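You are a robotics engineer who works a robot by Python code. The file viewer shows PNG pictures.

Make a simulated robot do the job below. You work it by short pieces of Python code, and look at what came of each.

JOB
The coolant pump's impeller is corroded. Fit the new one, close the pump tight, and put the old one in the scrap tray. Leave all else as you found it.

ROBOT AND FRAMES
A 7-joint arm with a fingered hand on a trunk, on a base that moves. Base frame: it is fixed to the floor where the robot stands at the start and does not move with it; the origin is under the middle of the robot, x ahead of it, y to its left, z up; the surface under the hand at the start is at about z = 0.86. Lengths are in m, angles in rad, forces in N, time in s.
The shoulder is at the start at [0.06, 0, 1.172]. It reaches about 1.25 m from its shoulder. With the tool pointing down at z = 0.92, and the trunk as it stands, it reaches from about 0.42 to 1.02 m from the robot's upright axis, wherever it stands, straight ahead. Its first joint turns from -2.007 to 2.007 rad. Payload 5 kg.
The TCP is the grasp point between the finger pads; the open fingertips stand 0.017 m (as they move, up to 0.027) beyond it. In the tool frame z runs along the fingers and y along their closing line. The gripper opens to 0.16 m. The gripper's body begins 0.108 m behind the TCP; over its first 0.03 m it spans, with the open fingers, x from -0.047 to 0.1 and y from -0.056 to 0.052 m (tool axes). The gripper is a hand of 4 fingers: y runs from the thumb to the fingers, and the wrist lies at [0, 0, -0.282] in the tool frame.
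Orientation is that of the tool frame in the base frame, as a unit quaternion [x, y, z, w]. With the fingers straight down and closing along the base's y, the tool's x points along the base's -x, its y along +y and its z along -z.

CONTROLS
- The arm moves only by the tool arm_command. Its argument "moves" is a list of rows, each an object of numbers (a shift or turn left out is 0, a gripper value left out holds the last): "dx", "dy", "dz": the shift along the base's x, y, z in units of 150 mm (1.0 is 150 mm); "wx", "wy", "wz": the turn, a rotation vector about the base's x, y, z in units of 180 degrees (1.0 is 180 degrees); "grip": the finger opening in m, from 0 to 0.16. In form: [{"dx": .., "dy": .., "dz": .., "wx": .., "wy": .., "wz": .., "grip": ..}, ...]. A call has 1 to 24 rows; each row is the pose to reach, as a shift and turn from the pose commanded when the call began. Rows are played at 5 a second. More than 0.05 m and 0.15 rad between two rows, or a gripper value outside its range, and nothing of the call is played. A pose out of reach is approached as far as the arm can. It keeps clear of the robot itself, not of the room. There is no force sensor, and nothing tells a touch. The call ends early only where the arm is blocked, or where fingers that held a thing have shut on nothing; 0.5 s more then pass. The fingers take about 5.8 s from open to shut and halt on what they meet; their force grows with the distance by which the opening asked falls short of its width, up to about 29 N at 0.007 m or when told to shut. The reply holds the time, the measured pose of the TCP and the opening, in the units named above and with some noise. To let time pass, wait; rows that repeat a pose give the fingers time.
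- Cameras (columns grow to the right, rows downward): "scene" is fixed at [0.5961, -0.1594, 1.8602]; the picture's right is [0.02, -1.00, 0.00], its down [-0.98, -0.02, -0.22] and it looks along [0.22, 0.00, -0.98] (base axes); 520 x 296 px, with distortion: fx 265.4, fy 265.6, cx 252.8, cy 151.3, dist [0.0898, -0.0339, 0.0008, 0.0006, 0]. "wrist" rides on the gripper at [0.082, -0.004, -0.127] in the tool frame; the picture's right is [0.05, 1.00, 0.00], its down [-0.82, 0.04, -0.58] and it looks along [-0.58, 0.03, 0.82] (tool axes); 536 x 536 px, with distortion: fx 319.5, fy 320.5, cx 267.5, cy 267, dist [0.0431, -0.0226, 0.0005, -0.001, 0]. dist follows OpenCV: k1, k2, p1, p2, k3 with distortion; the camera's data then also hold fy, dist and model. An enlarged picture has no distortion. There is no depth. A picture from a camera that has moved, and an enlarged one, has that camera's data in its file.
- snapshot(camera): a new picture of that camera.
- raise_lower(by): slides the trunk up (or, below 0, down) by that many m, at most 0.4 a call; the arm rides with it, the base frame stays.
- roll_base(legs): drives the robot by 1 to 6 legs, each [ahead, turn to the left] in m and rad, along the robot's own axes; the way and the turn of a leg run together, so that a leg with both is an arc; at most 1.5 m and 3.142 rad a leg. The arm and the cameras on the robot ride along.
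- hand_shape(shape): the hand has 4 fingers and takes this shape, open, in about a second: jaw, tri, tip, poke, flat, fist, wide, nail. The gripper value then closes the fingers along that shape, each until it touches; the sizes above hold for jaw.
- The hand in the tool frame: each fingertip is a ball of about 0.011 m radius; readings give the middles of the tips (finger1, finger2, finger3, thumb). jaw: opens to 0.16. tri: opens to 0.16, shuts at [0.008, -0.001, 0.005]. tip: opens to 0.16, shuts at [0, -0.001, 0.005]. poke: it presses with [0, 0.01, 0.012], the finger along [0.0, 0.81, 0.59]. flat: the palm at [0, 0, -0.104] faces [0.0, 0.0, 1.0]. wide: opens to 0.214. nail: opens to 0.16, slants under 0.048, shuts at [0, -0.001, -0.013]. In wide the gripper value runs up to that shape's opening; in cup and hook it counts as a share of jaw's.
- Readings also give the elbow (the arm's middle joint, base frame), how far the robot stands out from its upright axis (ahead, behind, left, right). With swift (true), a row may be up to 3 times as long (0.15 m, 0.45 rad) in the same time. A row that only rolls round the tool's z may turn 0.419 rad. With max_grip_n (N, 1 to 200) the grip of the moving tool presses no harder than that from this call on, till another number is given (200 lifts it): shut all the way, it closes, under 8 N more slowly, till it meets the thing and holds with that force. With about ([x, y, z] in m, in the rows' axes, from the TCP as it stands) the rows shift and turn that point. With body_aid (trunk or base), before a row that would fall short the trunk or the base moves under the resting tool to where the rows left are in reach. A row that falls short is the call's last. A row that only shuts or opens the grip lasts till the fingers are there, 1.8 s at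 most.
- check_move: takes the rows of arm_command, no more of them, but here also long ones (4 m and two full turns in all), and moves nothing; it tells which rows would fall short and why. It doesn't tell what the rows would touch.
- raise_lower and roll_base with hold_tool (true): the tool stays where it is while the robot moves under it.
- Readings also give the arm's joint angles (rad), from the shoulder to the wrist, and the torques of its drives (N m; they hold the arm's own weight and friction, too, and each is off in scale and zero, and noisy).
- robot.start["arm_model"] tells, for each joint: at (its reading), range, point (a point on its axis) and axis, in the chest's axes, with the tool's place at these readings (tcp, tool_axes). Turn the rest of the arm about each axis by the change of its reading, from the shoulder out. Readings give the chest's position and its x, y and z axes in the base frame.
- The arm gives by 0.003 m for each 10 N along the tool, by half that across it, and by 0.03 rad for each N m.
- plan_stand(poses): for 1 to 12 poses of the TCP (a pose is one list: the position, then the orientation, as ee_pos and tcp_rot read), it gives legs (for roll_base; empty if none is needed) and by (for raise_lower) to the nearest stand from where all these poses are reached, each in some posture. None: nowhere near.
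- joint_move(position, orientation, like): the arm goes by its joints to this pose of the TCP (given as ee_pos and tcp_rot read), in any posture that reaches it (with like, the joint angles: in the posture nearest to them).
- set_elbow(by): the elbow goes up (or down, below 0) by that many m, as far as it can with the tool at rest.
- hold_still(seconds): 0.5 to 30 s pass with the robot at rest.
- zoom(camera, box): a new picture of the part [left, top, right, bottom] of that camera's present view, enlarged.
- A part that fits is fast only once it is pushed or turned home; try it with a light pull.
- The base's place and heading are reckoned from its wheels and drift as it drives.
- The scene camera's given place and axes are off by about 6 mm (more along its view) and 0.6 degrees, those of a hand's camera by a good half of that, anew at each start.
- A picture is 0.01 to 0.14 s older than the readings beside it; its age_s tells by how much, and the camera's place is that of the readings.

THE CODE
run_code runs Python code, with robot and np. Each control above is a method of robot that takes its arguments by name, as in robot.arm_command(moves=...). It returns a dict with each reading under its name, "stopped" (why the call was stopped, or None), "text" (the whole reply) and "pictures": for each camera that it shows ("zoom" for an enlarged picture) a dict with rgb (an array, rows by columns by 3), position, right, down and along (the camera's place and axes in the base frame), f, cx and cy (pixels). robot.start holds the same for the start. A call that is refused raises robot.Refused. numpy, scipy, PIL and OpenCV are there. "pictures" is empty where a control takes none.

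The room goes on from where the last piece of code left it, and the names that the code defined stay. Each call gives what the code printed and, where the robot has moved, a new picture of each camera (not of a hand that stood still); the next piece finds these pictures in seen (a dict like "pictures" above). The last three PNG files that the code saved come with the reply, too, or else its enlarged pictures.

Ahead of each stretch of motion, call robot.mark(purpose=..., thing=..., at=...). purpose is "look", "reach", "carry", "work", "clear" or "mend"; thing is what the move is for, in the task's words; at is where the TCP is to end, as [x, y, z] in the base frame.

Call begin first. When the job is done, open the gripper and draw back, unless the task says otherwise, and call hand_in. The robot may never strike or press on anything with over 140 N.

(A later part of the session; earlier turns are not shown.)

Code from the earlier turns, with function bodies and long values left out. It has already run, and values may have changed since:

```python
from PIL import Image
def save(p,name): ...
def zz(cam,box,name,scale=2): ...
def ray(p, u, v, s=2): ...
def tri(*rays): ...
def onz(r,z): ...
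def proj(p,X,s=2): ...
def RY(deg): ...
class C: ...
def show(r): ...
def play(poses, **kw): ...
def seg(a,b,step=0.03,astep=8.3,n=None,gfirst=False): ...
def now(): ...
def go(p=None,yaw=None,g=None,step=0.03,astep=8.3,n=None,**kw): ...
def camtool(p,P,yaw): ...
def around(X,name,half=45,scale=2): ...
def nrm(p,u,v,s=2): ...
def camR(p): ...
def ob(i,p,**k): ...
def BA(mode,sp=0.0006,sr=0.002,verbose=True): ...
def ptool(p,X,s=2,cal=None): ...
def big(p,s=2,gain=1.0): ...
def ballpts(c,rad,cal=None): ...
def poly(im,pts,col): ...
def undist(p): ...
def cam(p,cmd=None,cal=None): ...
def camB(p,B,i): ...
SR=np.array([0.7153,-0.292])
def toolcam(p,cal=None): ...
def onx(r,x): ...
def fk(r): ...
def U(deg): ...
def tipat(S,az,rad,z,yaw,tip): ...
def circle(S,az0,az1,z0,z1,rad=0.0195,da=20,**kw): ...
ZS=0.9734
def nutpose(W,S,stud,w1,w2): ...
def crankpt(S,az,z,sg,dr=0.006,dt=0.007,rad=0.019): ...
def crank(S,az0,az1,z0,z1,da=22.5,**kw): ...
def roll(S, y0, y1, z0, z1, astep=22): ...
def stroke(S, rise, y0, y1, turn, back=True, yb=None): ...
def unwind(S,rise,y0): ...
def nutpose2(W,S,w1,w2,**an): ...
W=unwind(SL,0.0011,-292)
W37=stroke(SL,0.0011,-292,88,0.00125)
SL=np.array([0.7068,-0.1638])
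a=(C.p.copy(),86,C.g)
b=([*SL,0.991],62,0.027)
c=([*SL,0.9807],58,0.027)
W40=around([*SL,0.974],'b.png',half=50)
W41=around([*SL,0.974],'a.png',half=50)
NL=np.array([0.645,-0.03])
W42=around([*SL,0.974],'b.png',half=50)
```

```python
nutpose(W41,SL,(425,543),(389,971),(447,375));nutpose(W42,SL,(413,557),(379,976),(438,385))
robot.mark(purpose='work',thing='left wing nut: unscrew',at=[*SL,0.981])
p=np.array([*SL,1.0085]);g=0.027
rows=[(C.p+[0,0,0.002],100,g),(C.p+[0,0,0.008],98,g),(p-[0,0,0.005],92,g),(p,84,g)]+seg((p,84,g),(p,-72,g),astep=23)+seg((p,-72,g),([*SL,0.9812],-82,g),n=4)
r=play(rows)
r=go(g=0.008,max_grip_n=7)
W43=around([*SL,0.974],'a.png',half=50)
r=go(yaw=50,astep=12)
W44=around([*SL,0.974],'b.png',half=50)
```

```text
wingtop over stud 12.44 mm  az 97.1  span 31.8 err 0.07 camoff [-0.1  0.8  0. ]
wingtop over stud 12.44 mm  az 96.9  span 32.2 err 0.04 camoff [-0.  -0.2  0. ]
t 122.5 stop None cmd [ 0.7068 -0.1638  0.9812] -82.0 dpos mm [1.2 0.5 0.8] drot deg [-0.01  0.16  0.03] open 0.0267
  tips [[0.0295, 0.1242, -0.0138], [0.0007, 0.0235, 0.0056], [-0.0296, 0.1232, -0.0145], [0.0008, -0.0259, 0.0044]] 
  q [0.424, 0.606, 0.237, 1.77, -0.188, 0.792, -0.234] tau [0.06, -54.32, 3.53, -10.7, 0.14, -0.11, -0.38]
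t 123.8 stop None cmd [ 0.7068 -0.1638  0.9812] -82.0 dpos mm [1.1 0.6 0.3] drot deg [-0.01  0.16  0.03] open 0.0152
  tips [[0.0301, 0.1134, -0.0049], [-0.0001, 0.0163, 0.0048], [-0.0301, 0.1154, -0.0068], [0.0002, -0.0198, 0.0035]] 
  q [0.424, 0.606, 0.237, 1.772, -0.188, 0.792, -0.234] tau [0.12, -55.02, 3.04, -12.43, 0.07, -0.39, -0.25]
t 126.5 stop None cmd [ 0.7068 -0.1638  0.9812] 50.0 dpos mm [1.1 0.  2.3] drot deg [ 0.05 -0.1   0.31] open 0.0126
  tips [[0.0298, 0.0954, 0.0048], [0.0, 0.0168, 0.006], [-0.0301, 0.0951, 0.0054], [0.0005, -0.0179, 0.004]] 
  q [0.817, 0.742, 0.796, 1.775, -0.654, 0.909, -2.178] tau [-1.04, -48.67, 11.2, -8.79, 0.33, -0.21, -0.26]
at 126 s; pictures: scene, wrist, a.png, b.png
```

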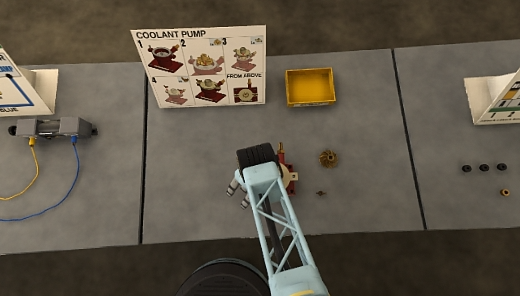

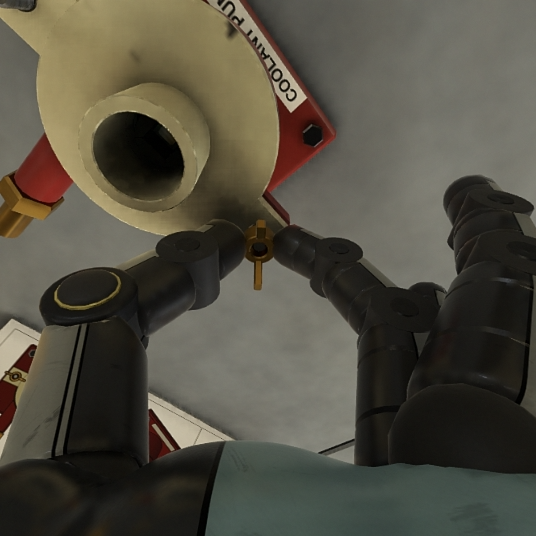

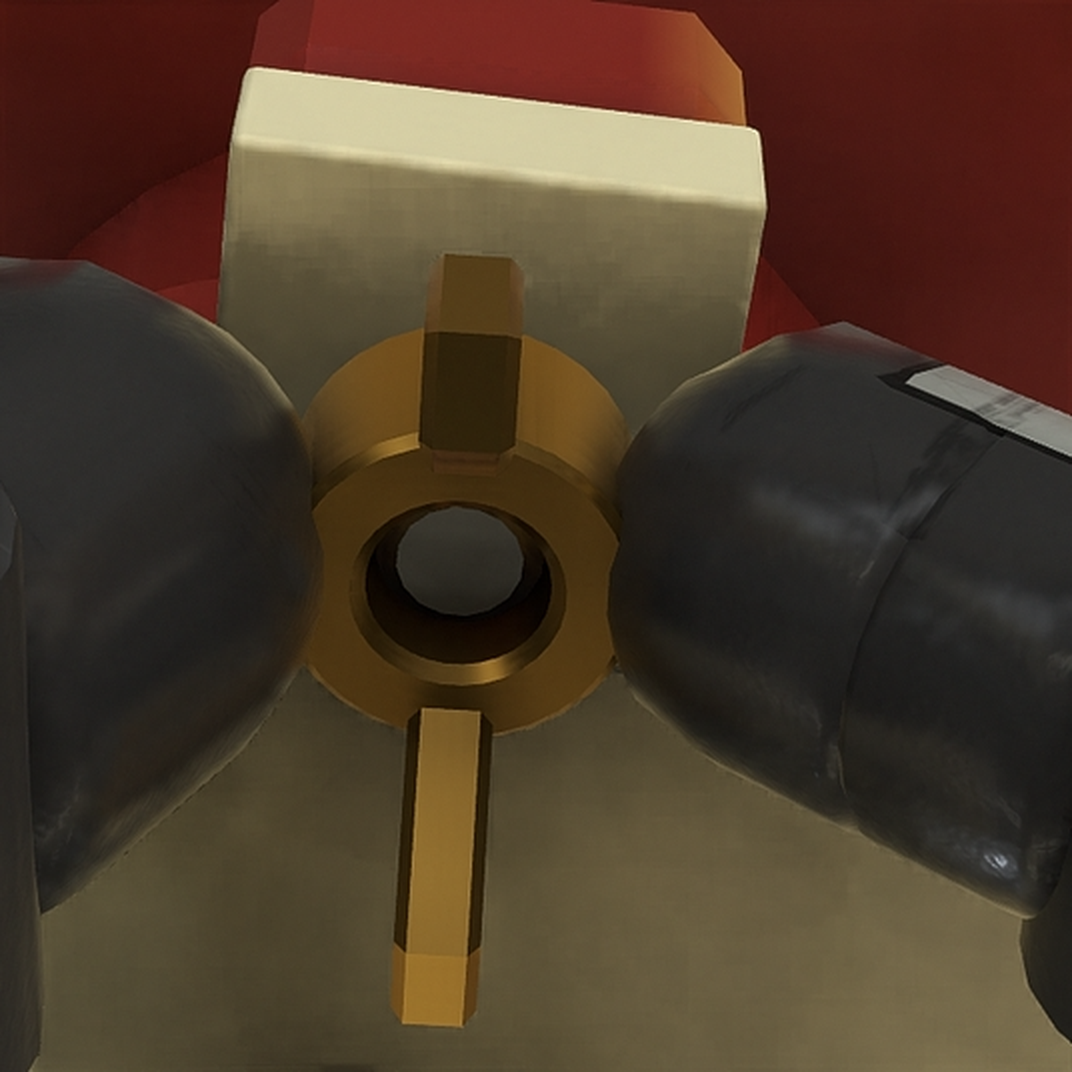

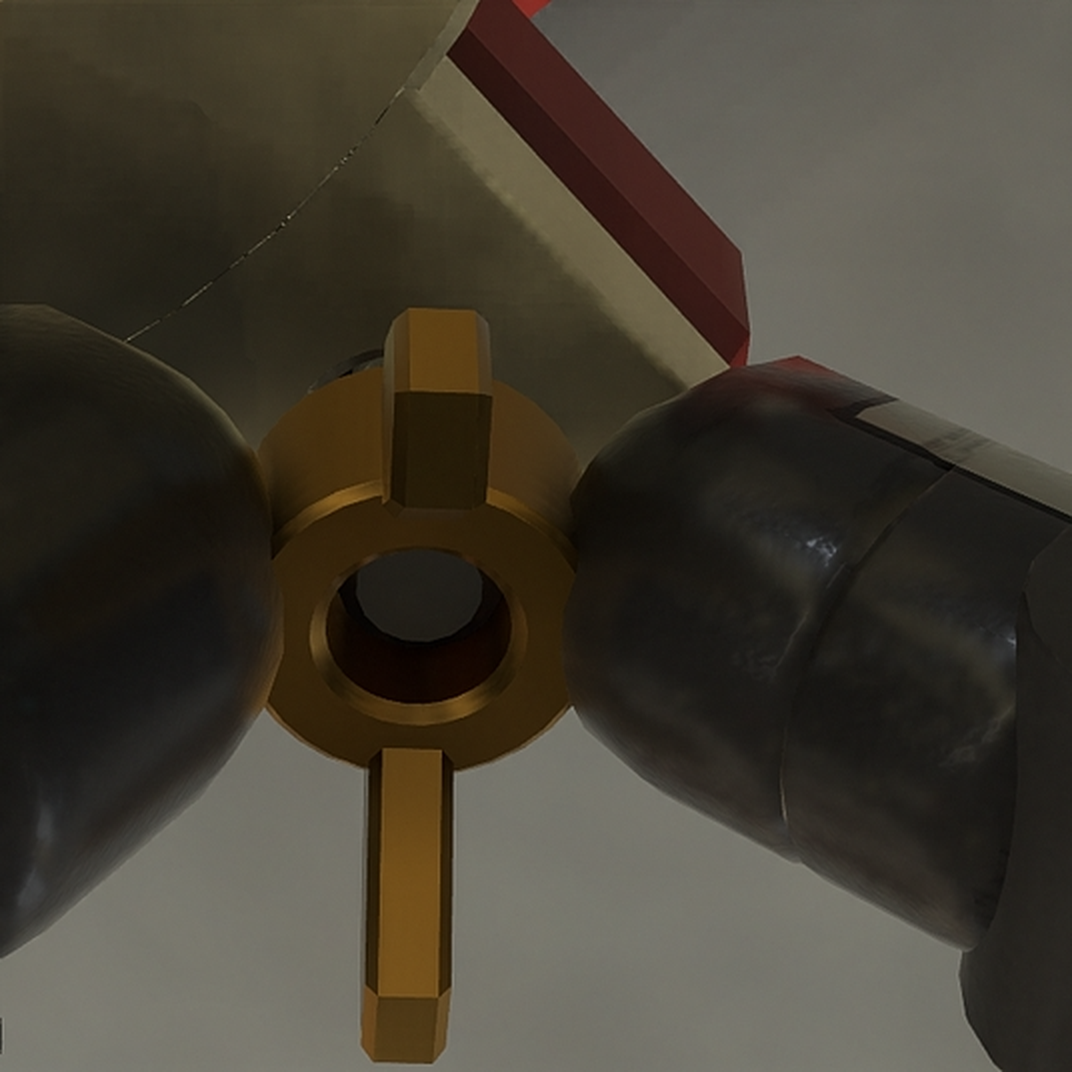

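```python
robot.mark(purpose='carry',thing='left wing nut',at=[*NL,0.877])
r=go([*SL,1.0],step=0.004)
W45=around([*SL,0.994],'a.png',half=50)
t=r['fingertips']
if t[1][1]-t[3][1]>0.032:
    a=([0.675,-0.08,0.998],50,C.g);b=([0.648,-0.034,0.965],50,C.g);c=([*NL,0.888],50,C.g);d=([*NL,0.8768],50,C.g)
    r=play(seg(now(),a)+seg(a,b)+seg(b,c,0.02)+seg(c,d,0.004))
    W46=around([*NL,0.87],'b.png',half=70)
```

```text
t 128.0 stop None cmd [ 0.7068 -0.1638  1.    ] 50.0 dpos mm [-0.4 -0.3  1.8] drot deg [ 0.2  -0.16 -0.2 ] open 0.0125
  tips [[0.0298, 0.0954, 0.0048], [0.0, 0.0168, 0.006], [-0.0301, 0.0951, 0.0054], [0.0005, -0.0179, 0.004]] 
  q [0.829, 0.719, 0.812, 1.768, -0.632, 0.935, -2.19] tau [0.54, -50.74, 10.91, -10.45, 0.1, 0.06, -0.29]
t 130.8 stop None cmd [ 0.645  -0.03    0.8768] 50.0 dpos mm [ 1.  -0.6  2. ] drot deg [ 0.15 -0.06 -0.2 ] open 0.015
  tips [[0.0298, 0.0954, 0.0048], [0.0002, 0.016, 0.0048], [-0.0301, 0.0951, 0.0054], [-0.0007, -0.0192, 0.0039]] 
  q [0.583, 0.761, 0.672, 2.014, -0.792, 0.644, -1.819] tau [-1.08, -48.94, 9.77, -7.46, 0.01, -0.07, -0.22]
at 131 s; pictures: scene, wrist, a.png, b.png
```

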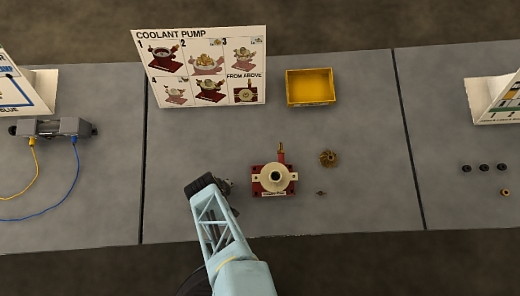

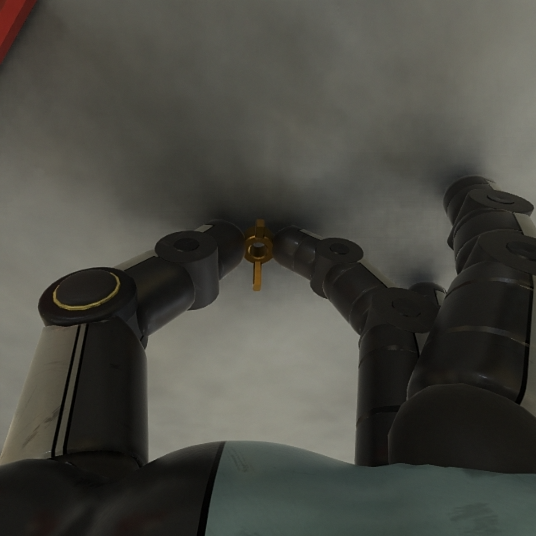

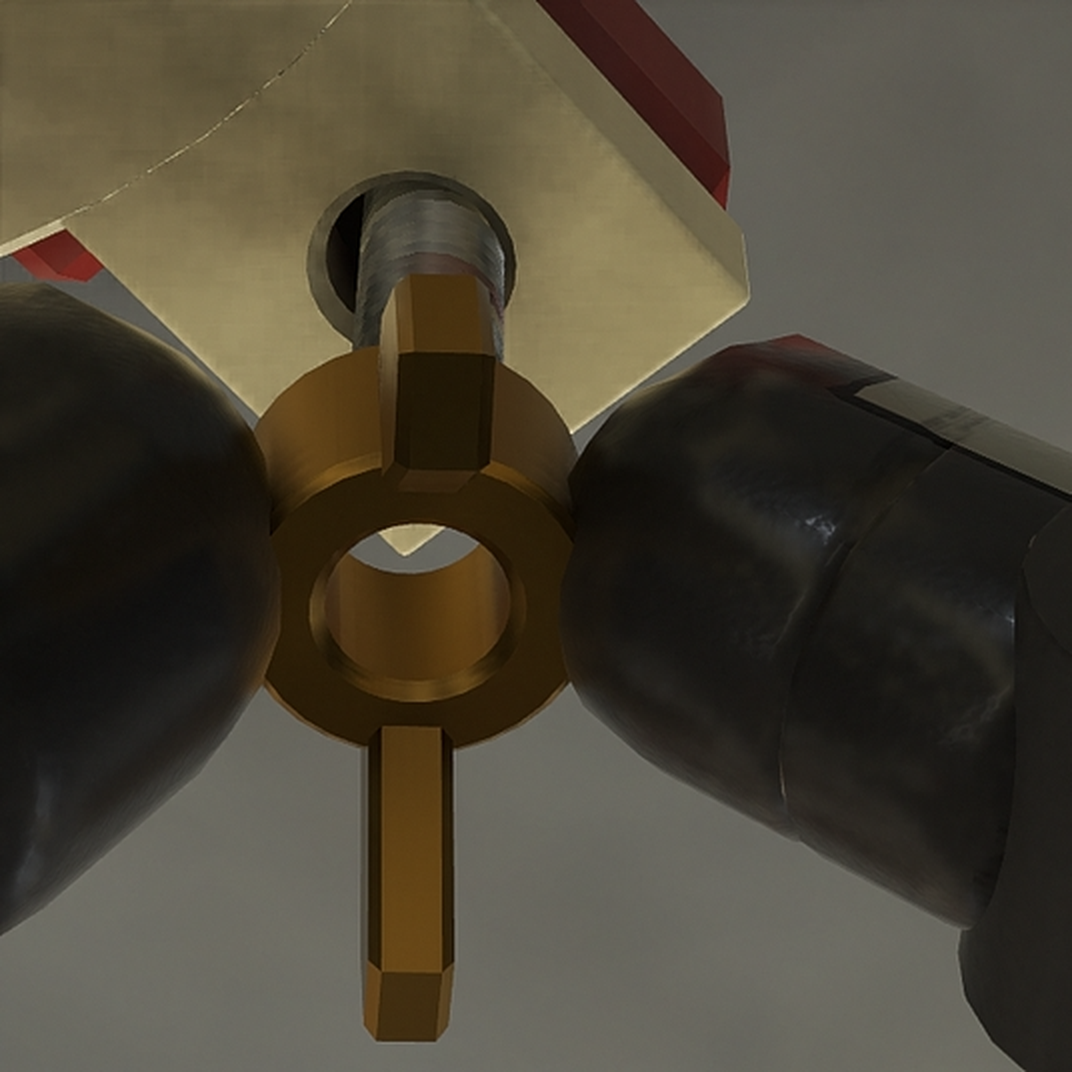

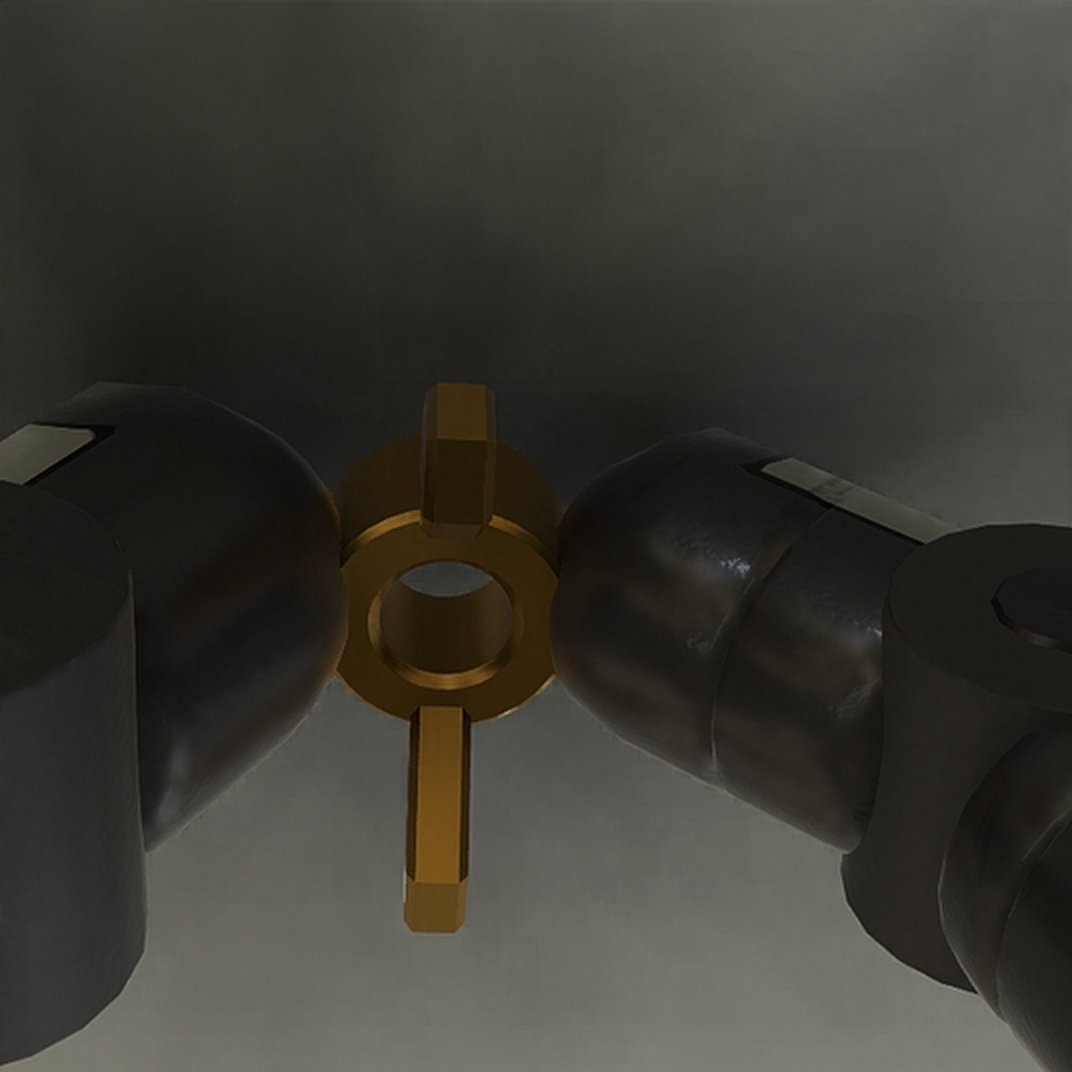

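```python
robot.mark(purpose='clear',thing='left wing nut',at=[*NL,0.92])
p=np.array([*NL,0.877])
r=play([(p,C.yaw,0.026),(p,C.yaw,0.026),(p+[0,0,0.002],C.yaw,0.026),(p+[0,0,0.012],C.yaw,0.03),(p+[0,0,0.04],C.yaw,0.035)])
W47=around([*NL,0.869],'a.png',half=50)
PC=(SR+SL)/2;print(PC)
robot.mark(purpose='reach',thing='pump cover',at=[*PC,0.984])
g=0.062
a=([0.655,-0.06,1.0],36,g);b=([0.68,-0.13,1.04],22,g);c=([0.708,-0.218,1.035],6,g);d=([*PC,1.015],3.9,g)
r=play(seg(now(),a,0.04,gfirst=True)+seg(a,b,0.04)+seg(b,c,0.04)+seg(c,d,0.02),max_grip_n=25)
W48=around([*PC,0.97],'b.png',half=140)
```

```text
t 133.1 stop None cmd [ 0.645 -0.03   0.917] 50.0 dpos mm [2.6 1.3 0.2] drot deg [ 0.15 -0.06 -0.2 ] open 0.0351
  tips [[0.0301, 0.1198, -0.0097], [0.0001, 0.0282, 0.006], [-0.0303, 0.1193, -0.0099], [0.0007, -0.0297, 0.0039]] 
  q [0.621, 0.709, 0.728, 2.012, -0.733, 0.7, -1.866] tau [0.28, -48.59, 10.22, -8.02, 0.14, 0.17, -0.36]
[ 0.711  -0.2279]
t 135.8 stop None cmd [ 0.711  -0.2279  1.015 ] 3.9 dpos mm [ 0.5 -0.2  0. ] drot deg [-0.23  0.11  0.23] open 0.0617
  tips [[0.0307, 0.1243, -0.0157], [-0.0001, 0.0413, 0.0061], [-0.0304, 0.1233, -0.0134], [0.0007, -0.0435, 0.0036]] 
  q [0.778, 0.672, 0.625, 1.695, -0.475, 0.932, -1.609] tau [0.79, -52.84, 8.73, -11.11, 0.07, -0.1, -0.23]
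at 136 s; pictures: scene, wrist, a.png, b.png
```

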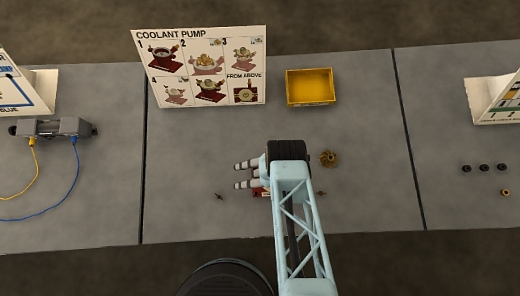

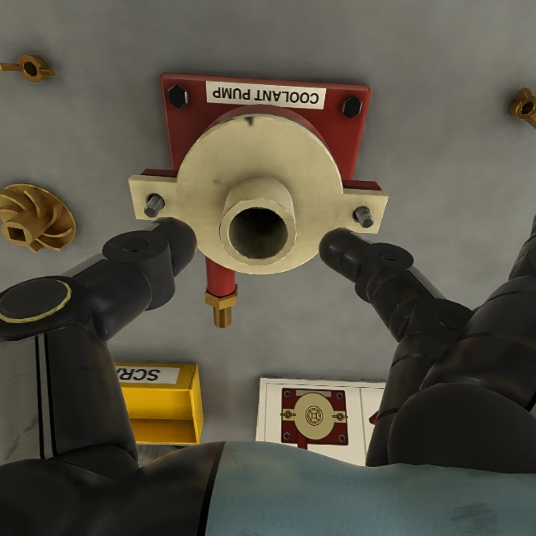

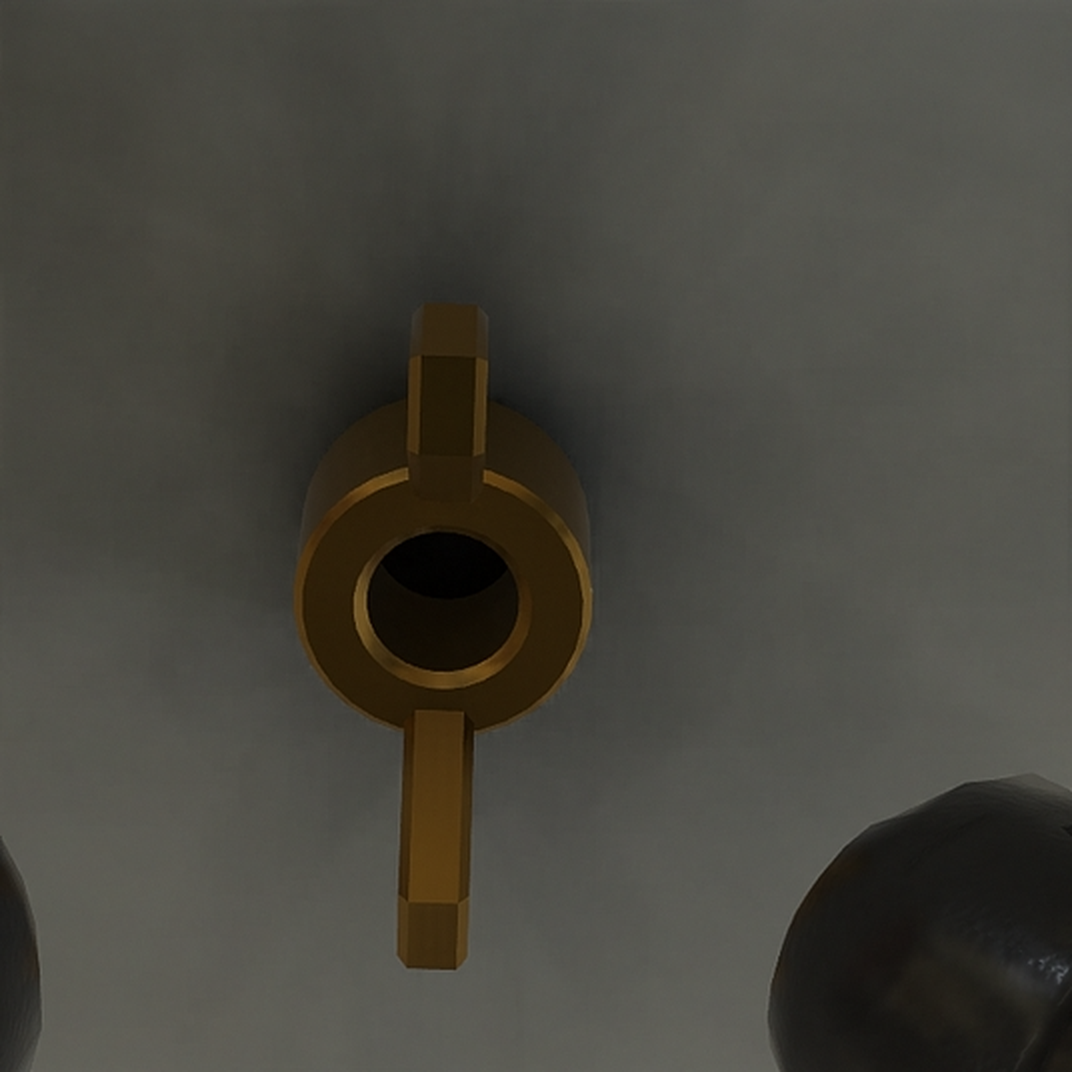

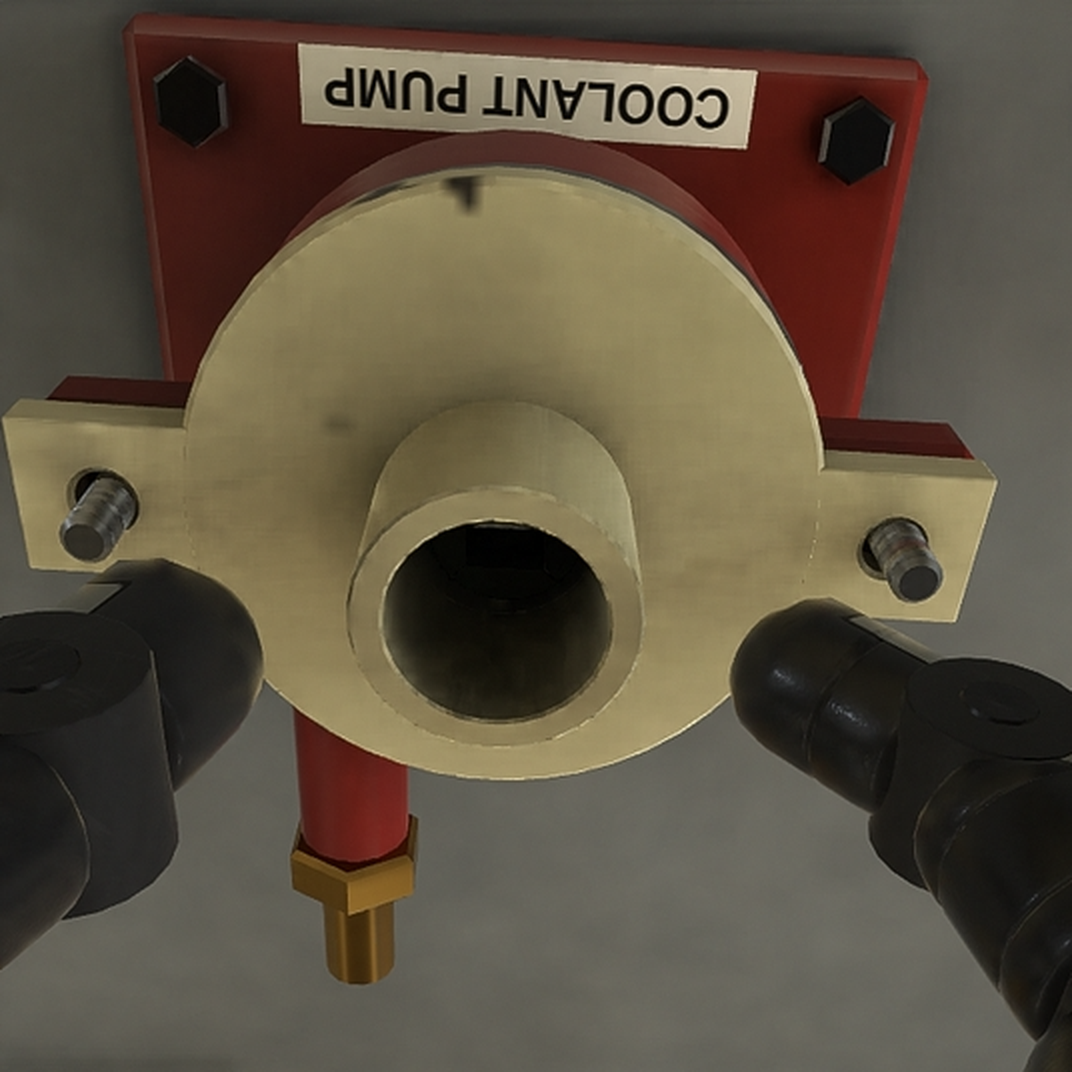

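```python
a=cam(W48)
def circfit(P):
    P=np.array(P)[:,:2];A=np.c_[2*P,np.ones(len(P))];s=np.linalg.lstsq(A,(P**2).sum(1),rcond=None)[0];return s[:2],np.sqrt(s[2]+s[:2]@s[:2])
c,rad=circfit([onz(ray(a,*q),0.9915) for q in [(349,612),(645,625),(503,486),(493,745)]]);print(c,rad)
print(onz(ray(a,85,542),ZS),onz(ray(a,915,582),ZS),'nutL',onz(ray(cam(W47),443,606),0.8712))
GC=(c+PC)/2
r=go([*GC,0.9855],g=0.056,step=0.01)
r=go(g=0.03,max_grip_n=25)
W49=around([*PC,0.97],'a.png',half=150)
CV=np.array([0.81,-0.03])
robot.mark(purpose='carry',thing='pump cover',at=[*CV,0.893])
r=go([*GC,0.9955],step=0.0035)
W50=around([*PC,0.98],'b.png',half=150)
```

```text
[ 0.7133 -0.2278] 0.02112731989274762
[ 0.7166 -0.2912  0.9734] [ 0.7085 -0.1631  0.9734] nutL [ 0.643  -0.0305  0.8712]
t 136.9 stop None cmd [ 0.7122 -0.2278  0.9855] 3.9 dpos mm [ 0.2 -0.7  0.9] drot deg [-0.23  0.11  0.23] open 0.0564
  tips [[0.0301, 0.1254, -0.0151], [0.0001, 0.0386, 0.0066], [-0.0297, 0.1254, -0.015], [-0.0003, -0.0404, 0.0041]] 
  q [0.761, 0.707, 0.6, 1.705, -0.497, 0.888, -1.593] tau [1.27, -54.35, 9.25, -11.02, 0.21, -0.16, -0.25]
t 138.6 stop None cmd [ 0.7122 -0.2278  0.9855] 3.9 dpos mm [ 0.7  0.1 -0.8] drot deg [-0.12  0.23  0.23] open 0.0383
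  tips [[0.03, 0.0996, 0.0028], [0.0003, 0.0269, 0.0039], [-0.0304, 0.1002, 0.0018], [-0.0004, -0.0301, 0.0032]] 
  q [0.761, 0.707, 0.6, 1.705, -0.497, 0.888, -1.593] tau [-0.22, -56.95, 9.47, -12.55, -0.05, 0.04, -0.21]
t 139.7 stop None cmd [ 0.7122 -0.2278  0.9955] 3.9 dpos mm [2.3 0.4 2.6] drot deg [-0.24  0.22  0.23] open 0.0377
  tips [[0.0298, 0.0987, 0.0028], [-0.0003, 0.028, 0.006], [-0.0297, 0.0949, 0.0039], [-0.0004, -0.0301, 0.0032]] 
  q [0.764, 0.693, 0.609, 1.698, -0.487, 0.908, -1.602] tau [0.79, -60.67, 10.49, -14.75, 0.04, -0.18, -0.13]
at 140 s; pictures: scene, wrist, a.png, b.png
```

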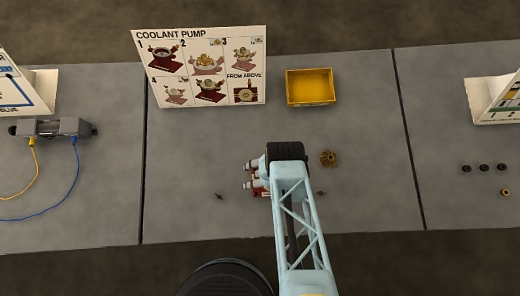

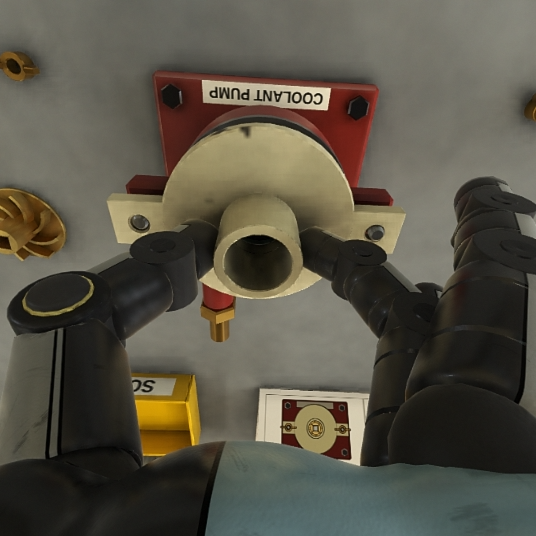

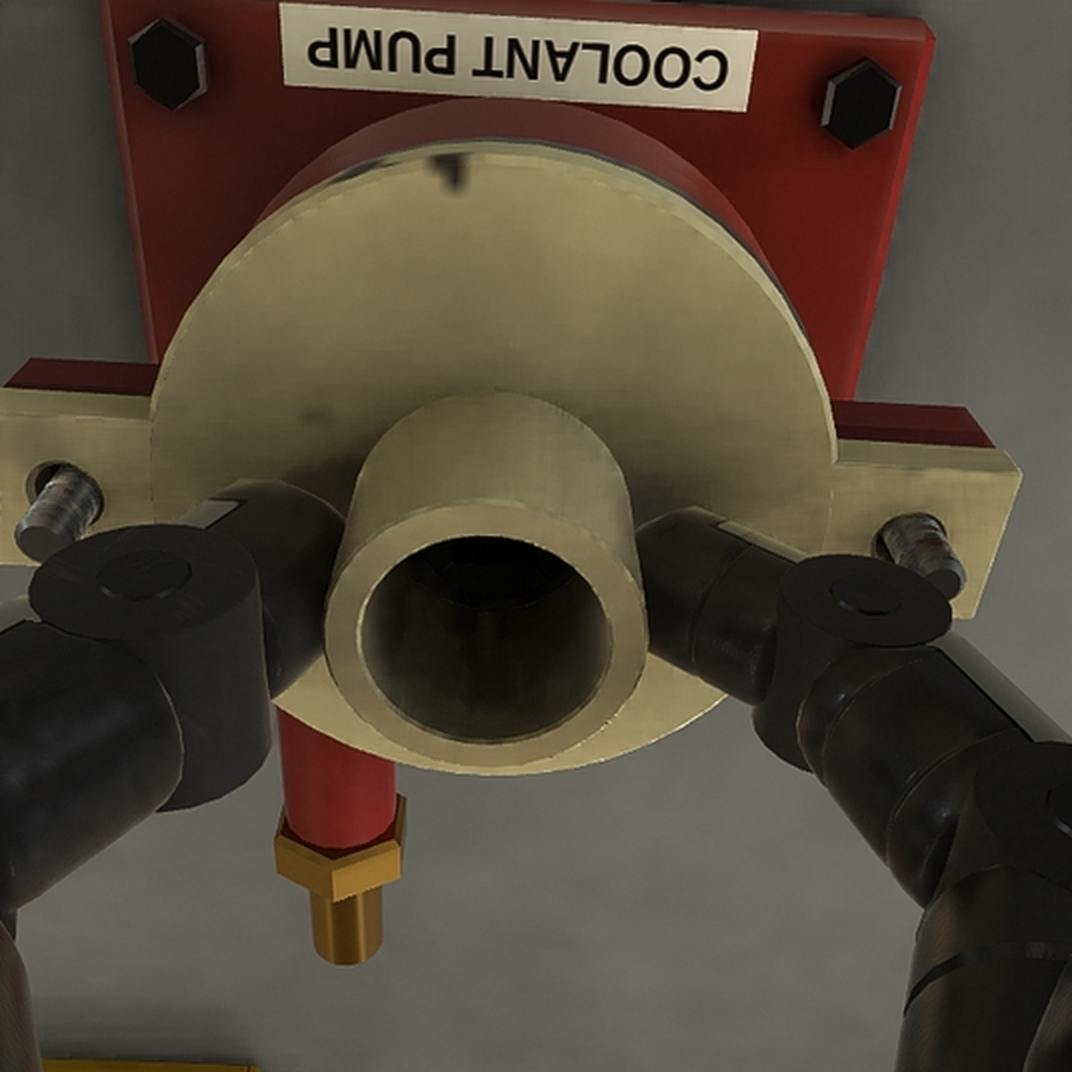

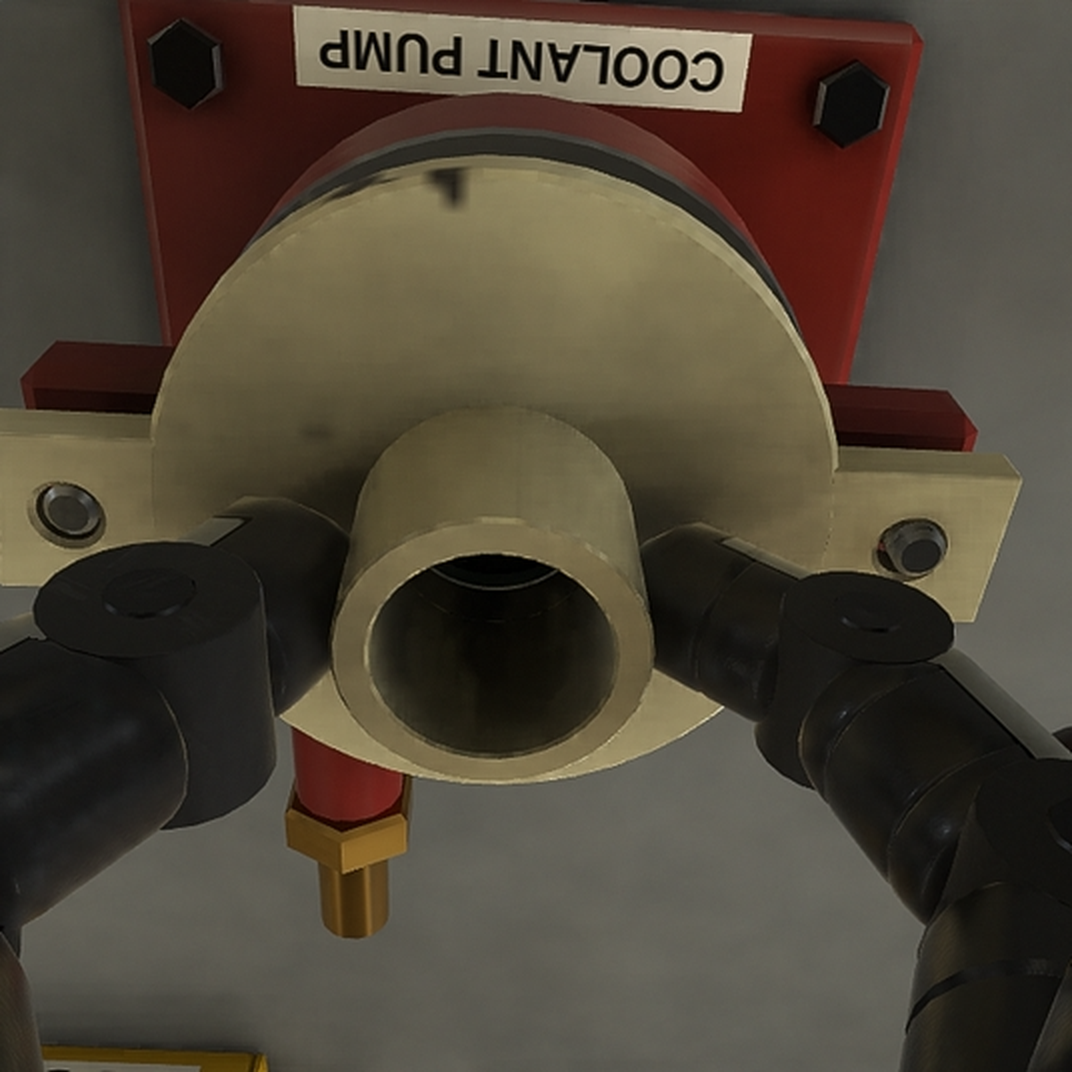

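```python
r=play(seg(now(),([*GC,1.013],C.yaw,C.g),0.0045)+seg(([*GC,1.013],C.yaw,C.g),([*GC,1.03],C.yaw,C.g),0.009))
W51=around([*PC,1.0],'a.png',half=160)
if r['opening']>0.034 and not r['stopped']:
    a=([0.76,-0.13,1.032],3.9,C.g);b=([0.803,-0.045,1.01],3.9,C.g);c=([*CV,0.96],3.9,C.g);d=([*CV,0.905],3.9,C.g);e=([*CV,0.896],3.9,C.g)
    r=play(seg(now(),a,0.025)+seg(a,b,0.025)+seg(b,c,0.025)+seg(c,d,0.02)+seg(d,e,0.003))
    W52=around([*CV,0.88],'b.png',half=160)
```

```text
t 141.9 stop None cmd [ 0.7122 -0.2278  1.03  ] 3.9 dpos mm [ 1.1  1.6 -0.2] drot deg [-0.12  0.11  0.23] open 0.0373
  tips [[0.0298, 0.0987, 0.0028], [-0.0003, 0.028, 0.006], [-0.0297, 0.0949, 0.0039], [-0.0004, -0.0301, 0.0032]] 
  q [0.794, 0.661, 0.653, 1.681, -0.476, 0.963, -1.607] tau [0.38, -58.9, 10.74, -14.52, 0.16, 0.04, -0.18]
t 146.1 stop None cmd [ 0.81  -0.03   0.896] 3.9 dpos mm [-0.9  1.3  2. ] drot deg [ 0.23 -0.11 -0.  ] open 0.0369
  tips [[0.0306, 0.0947, 0.0045], [0.0, 0.0275, 0.0057], [-0.0297, 0.0949, 0.0039], [-0.0004, -0.0301, 0.0032]] 
  q [0.401, 0.904, 0.557, 1.543, -0.574, 0.86, -1.278] tau [-0.58, -70.1, 11.99, -13.59, 0.13, -0.15, -0.24]
at 146 s; pictures: scene, wrist, a.png, b.png
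```

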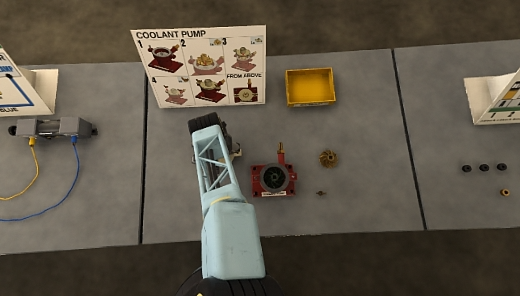

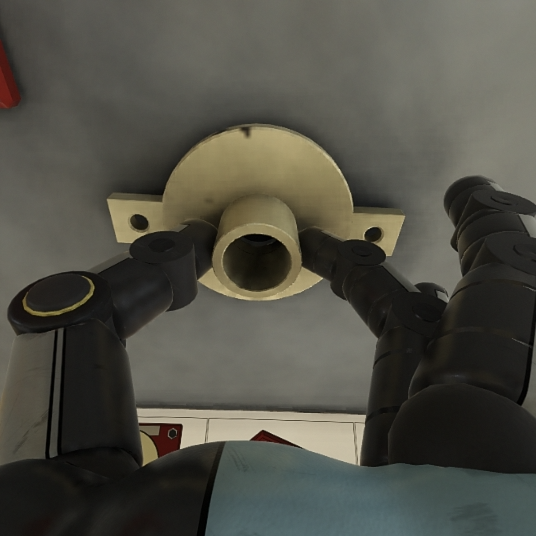

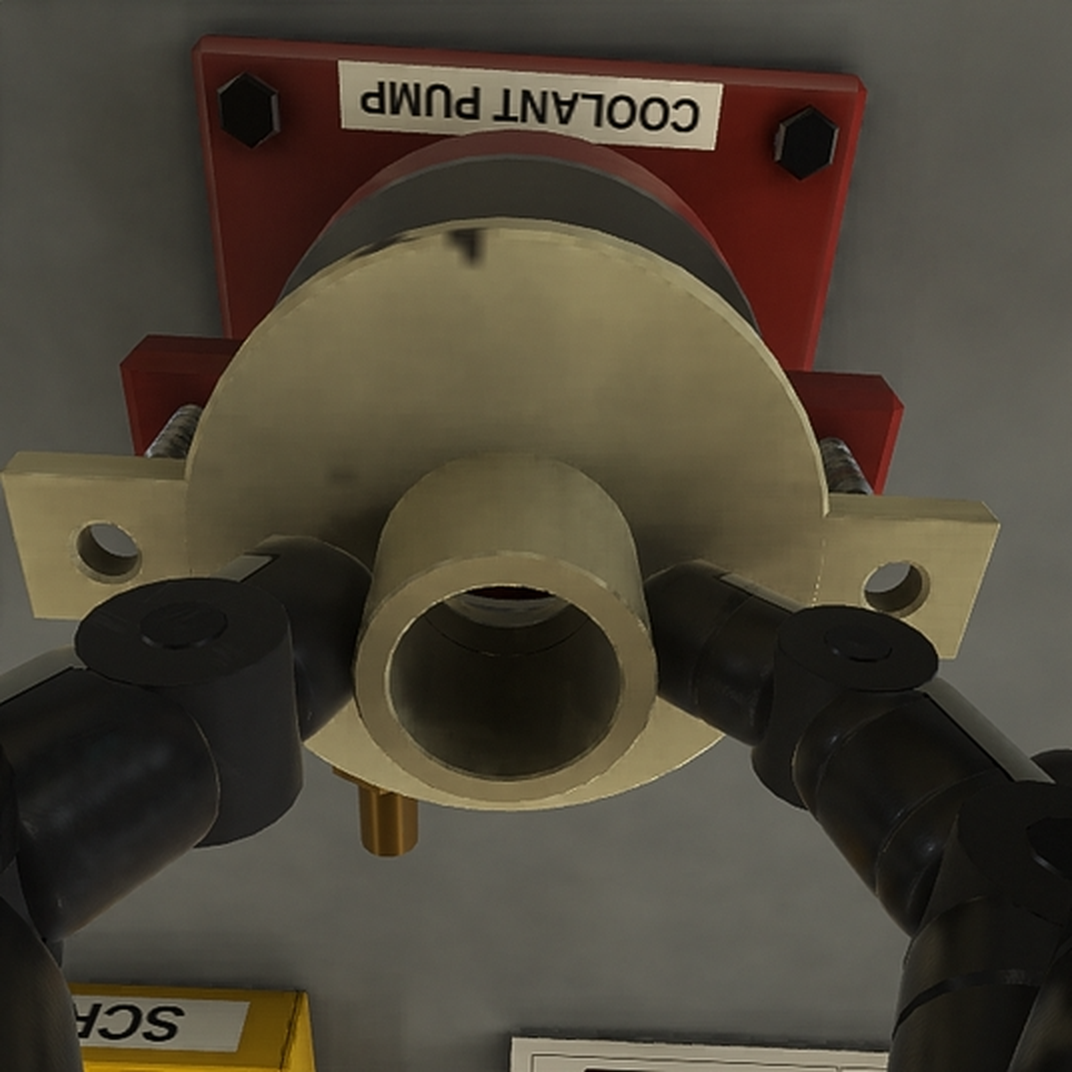

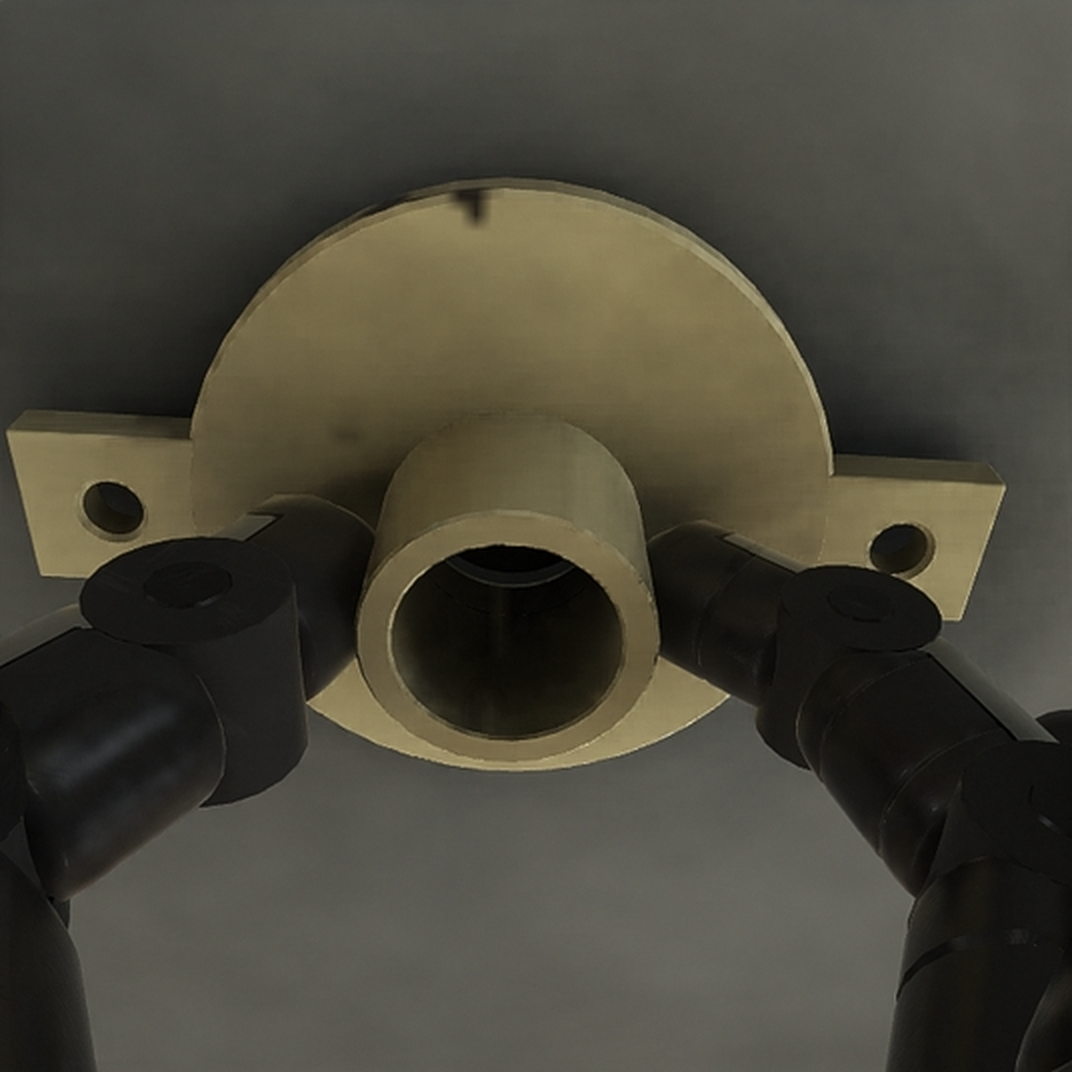

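```python
r=go([*CV,0.8928],n=2)
robot.mark(purpose='clear',thing='pump cover',at=[*CV,0.945])
p=C.p.copy();g=0.056
r=play([(p,C.yaw,g),(p+[0,0,0.003],C.yaw,g),(p+[0,0,0.02],C.yaw,g),(p+[0,0,0.05],C.yaw,g)])
W53=around([*CV,0.875],'a.png',half=140)
S5=zz('scene',[232,153,318,202],'b.png')
Image.fromarray(big(S5,gain=1.7)).save('b.png')
```

```text
t 146.7 stop None cmd [ 0.81   -0.03    0.8928] 3.9 dpos mm [-0.3  1.9  2.5] drot deg [ 0.23 -0.11 -0.  ] open 0.0369
  tips [[0.0306, 0.0947, 0.0045], [0.0, 0.0275, 0.0057], [-0.0297, 0.0949, 0.0039], [-0.0004, -0.0301, 0.0032]] 
  q [0.401, 0.906, 0.557, 1.541, -0.576, 0.857, -1.278] tau [-0.24, -65.2, 11.63, -12.78, 0.21, -0.25, -0.14]
t 149.0 stop None cmd [ 0.81   -0.03    0.9428] 3.9 dpos mm [ 0.  -0.7 -0.4] drot deg [ 0.24 -0.22  0.11] open 0.0568
  tips [[0.0302, 0.1227, -0.0139], [-0.0001, 0.0395, 0.0057], [-0.0296, 0.1236, -0.0146], [-0.0003, -0.0412, 0.0045]] 
  q [0.419, 0.85, 0.581, 1.536, -0.541, 0.916, -1.302] tau [0.79, -60.42, 9.92, -12.25, 0.21, 0.12, -0.33]
at 149 s; pictures: scene, wrist, a.png, b.png
```

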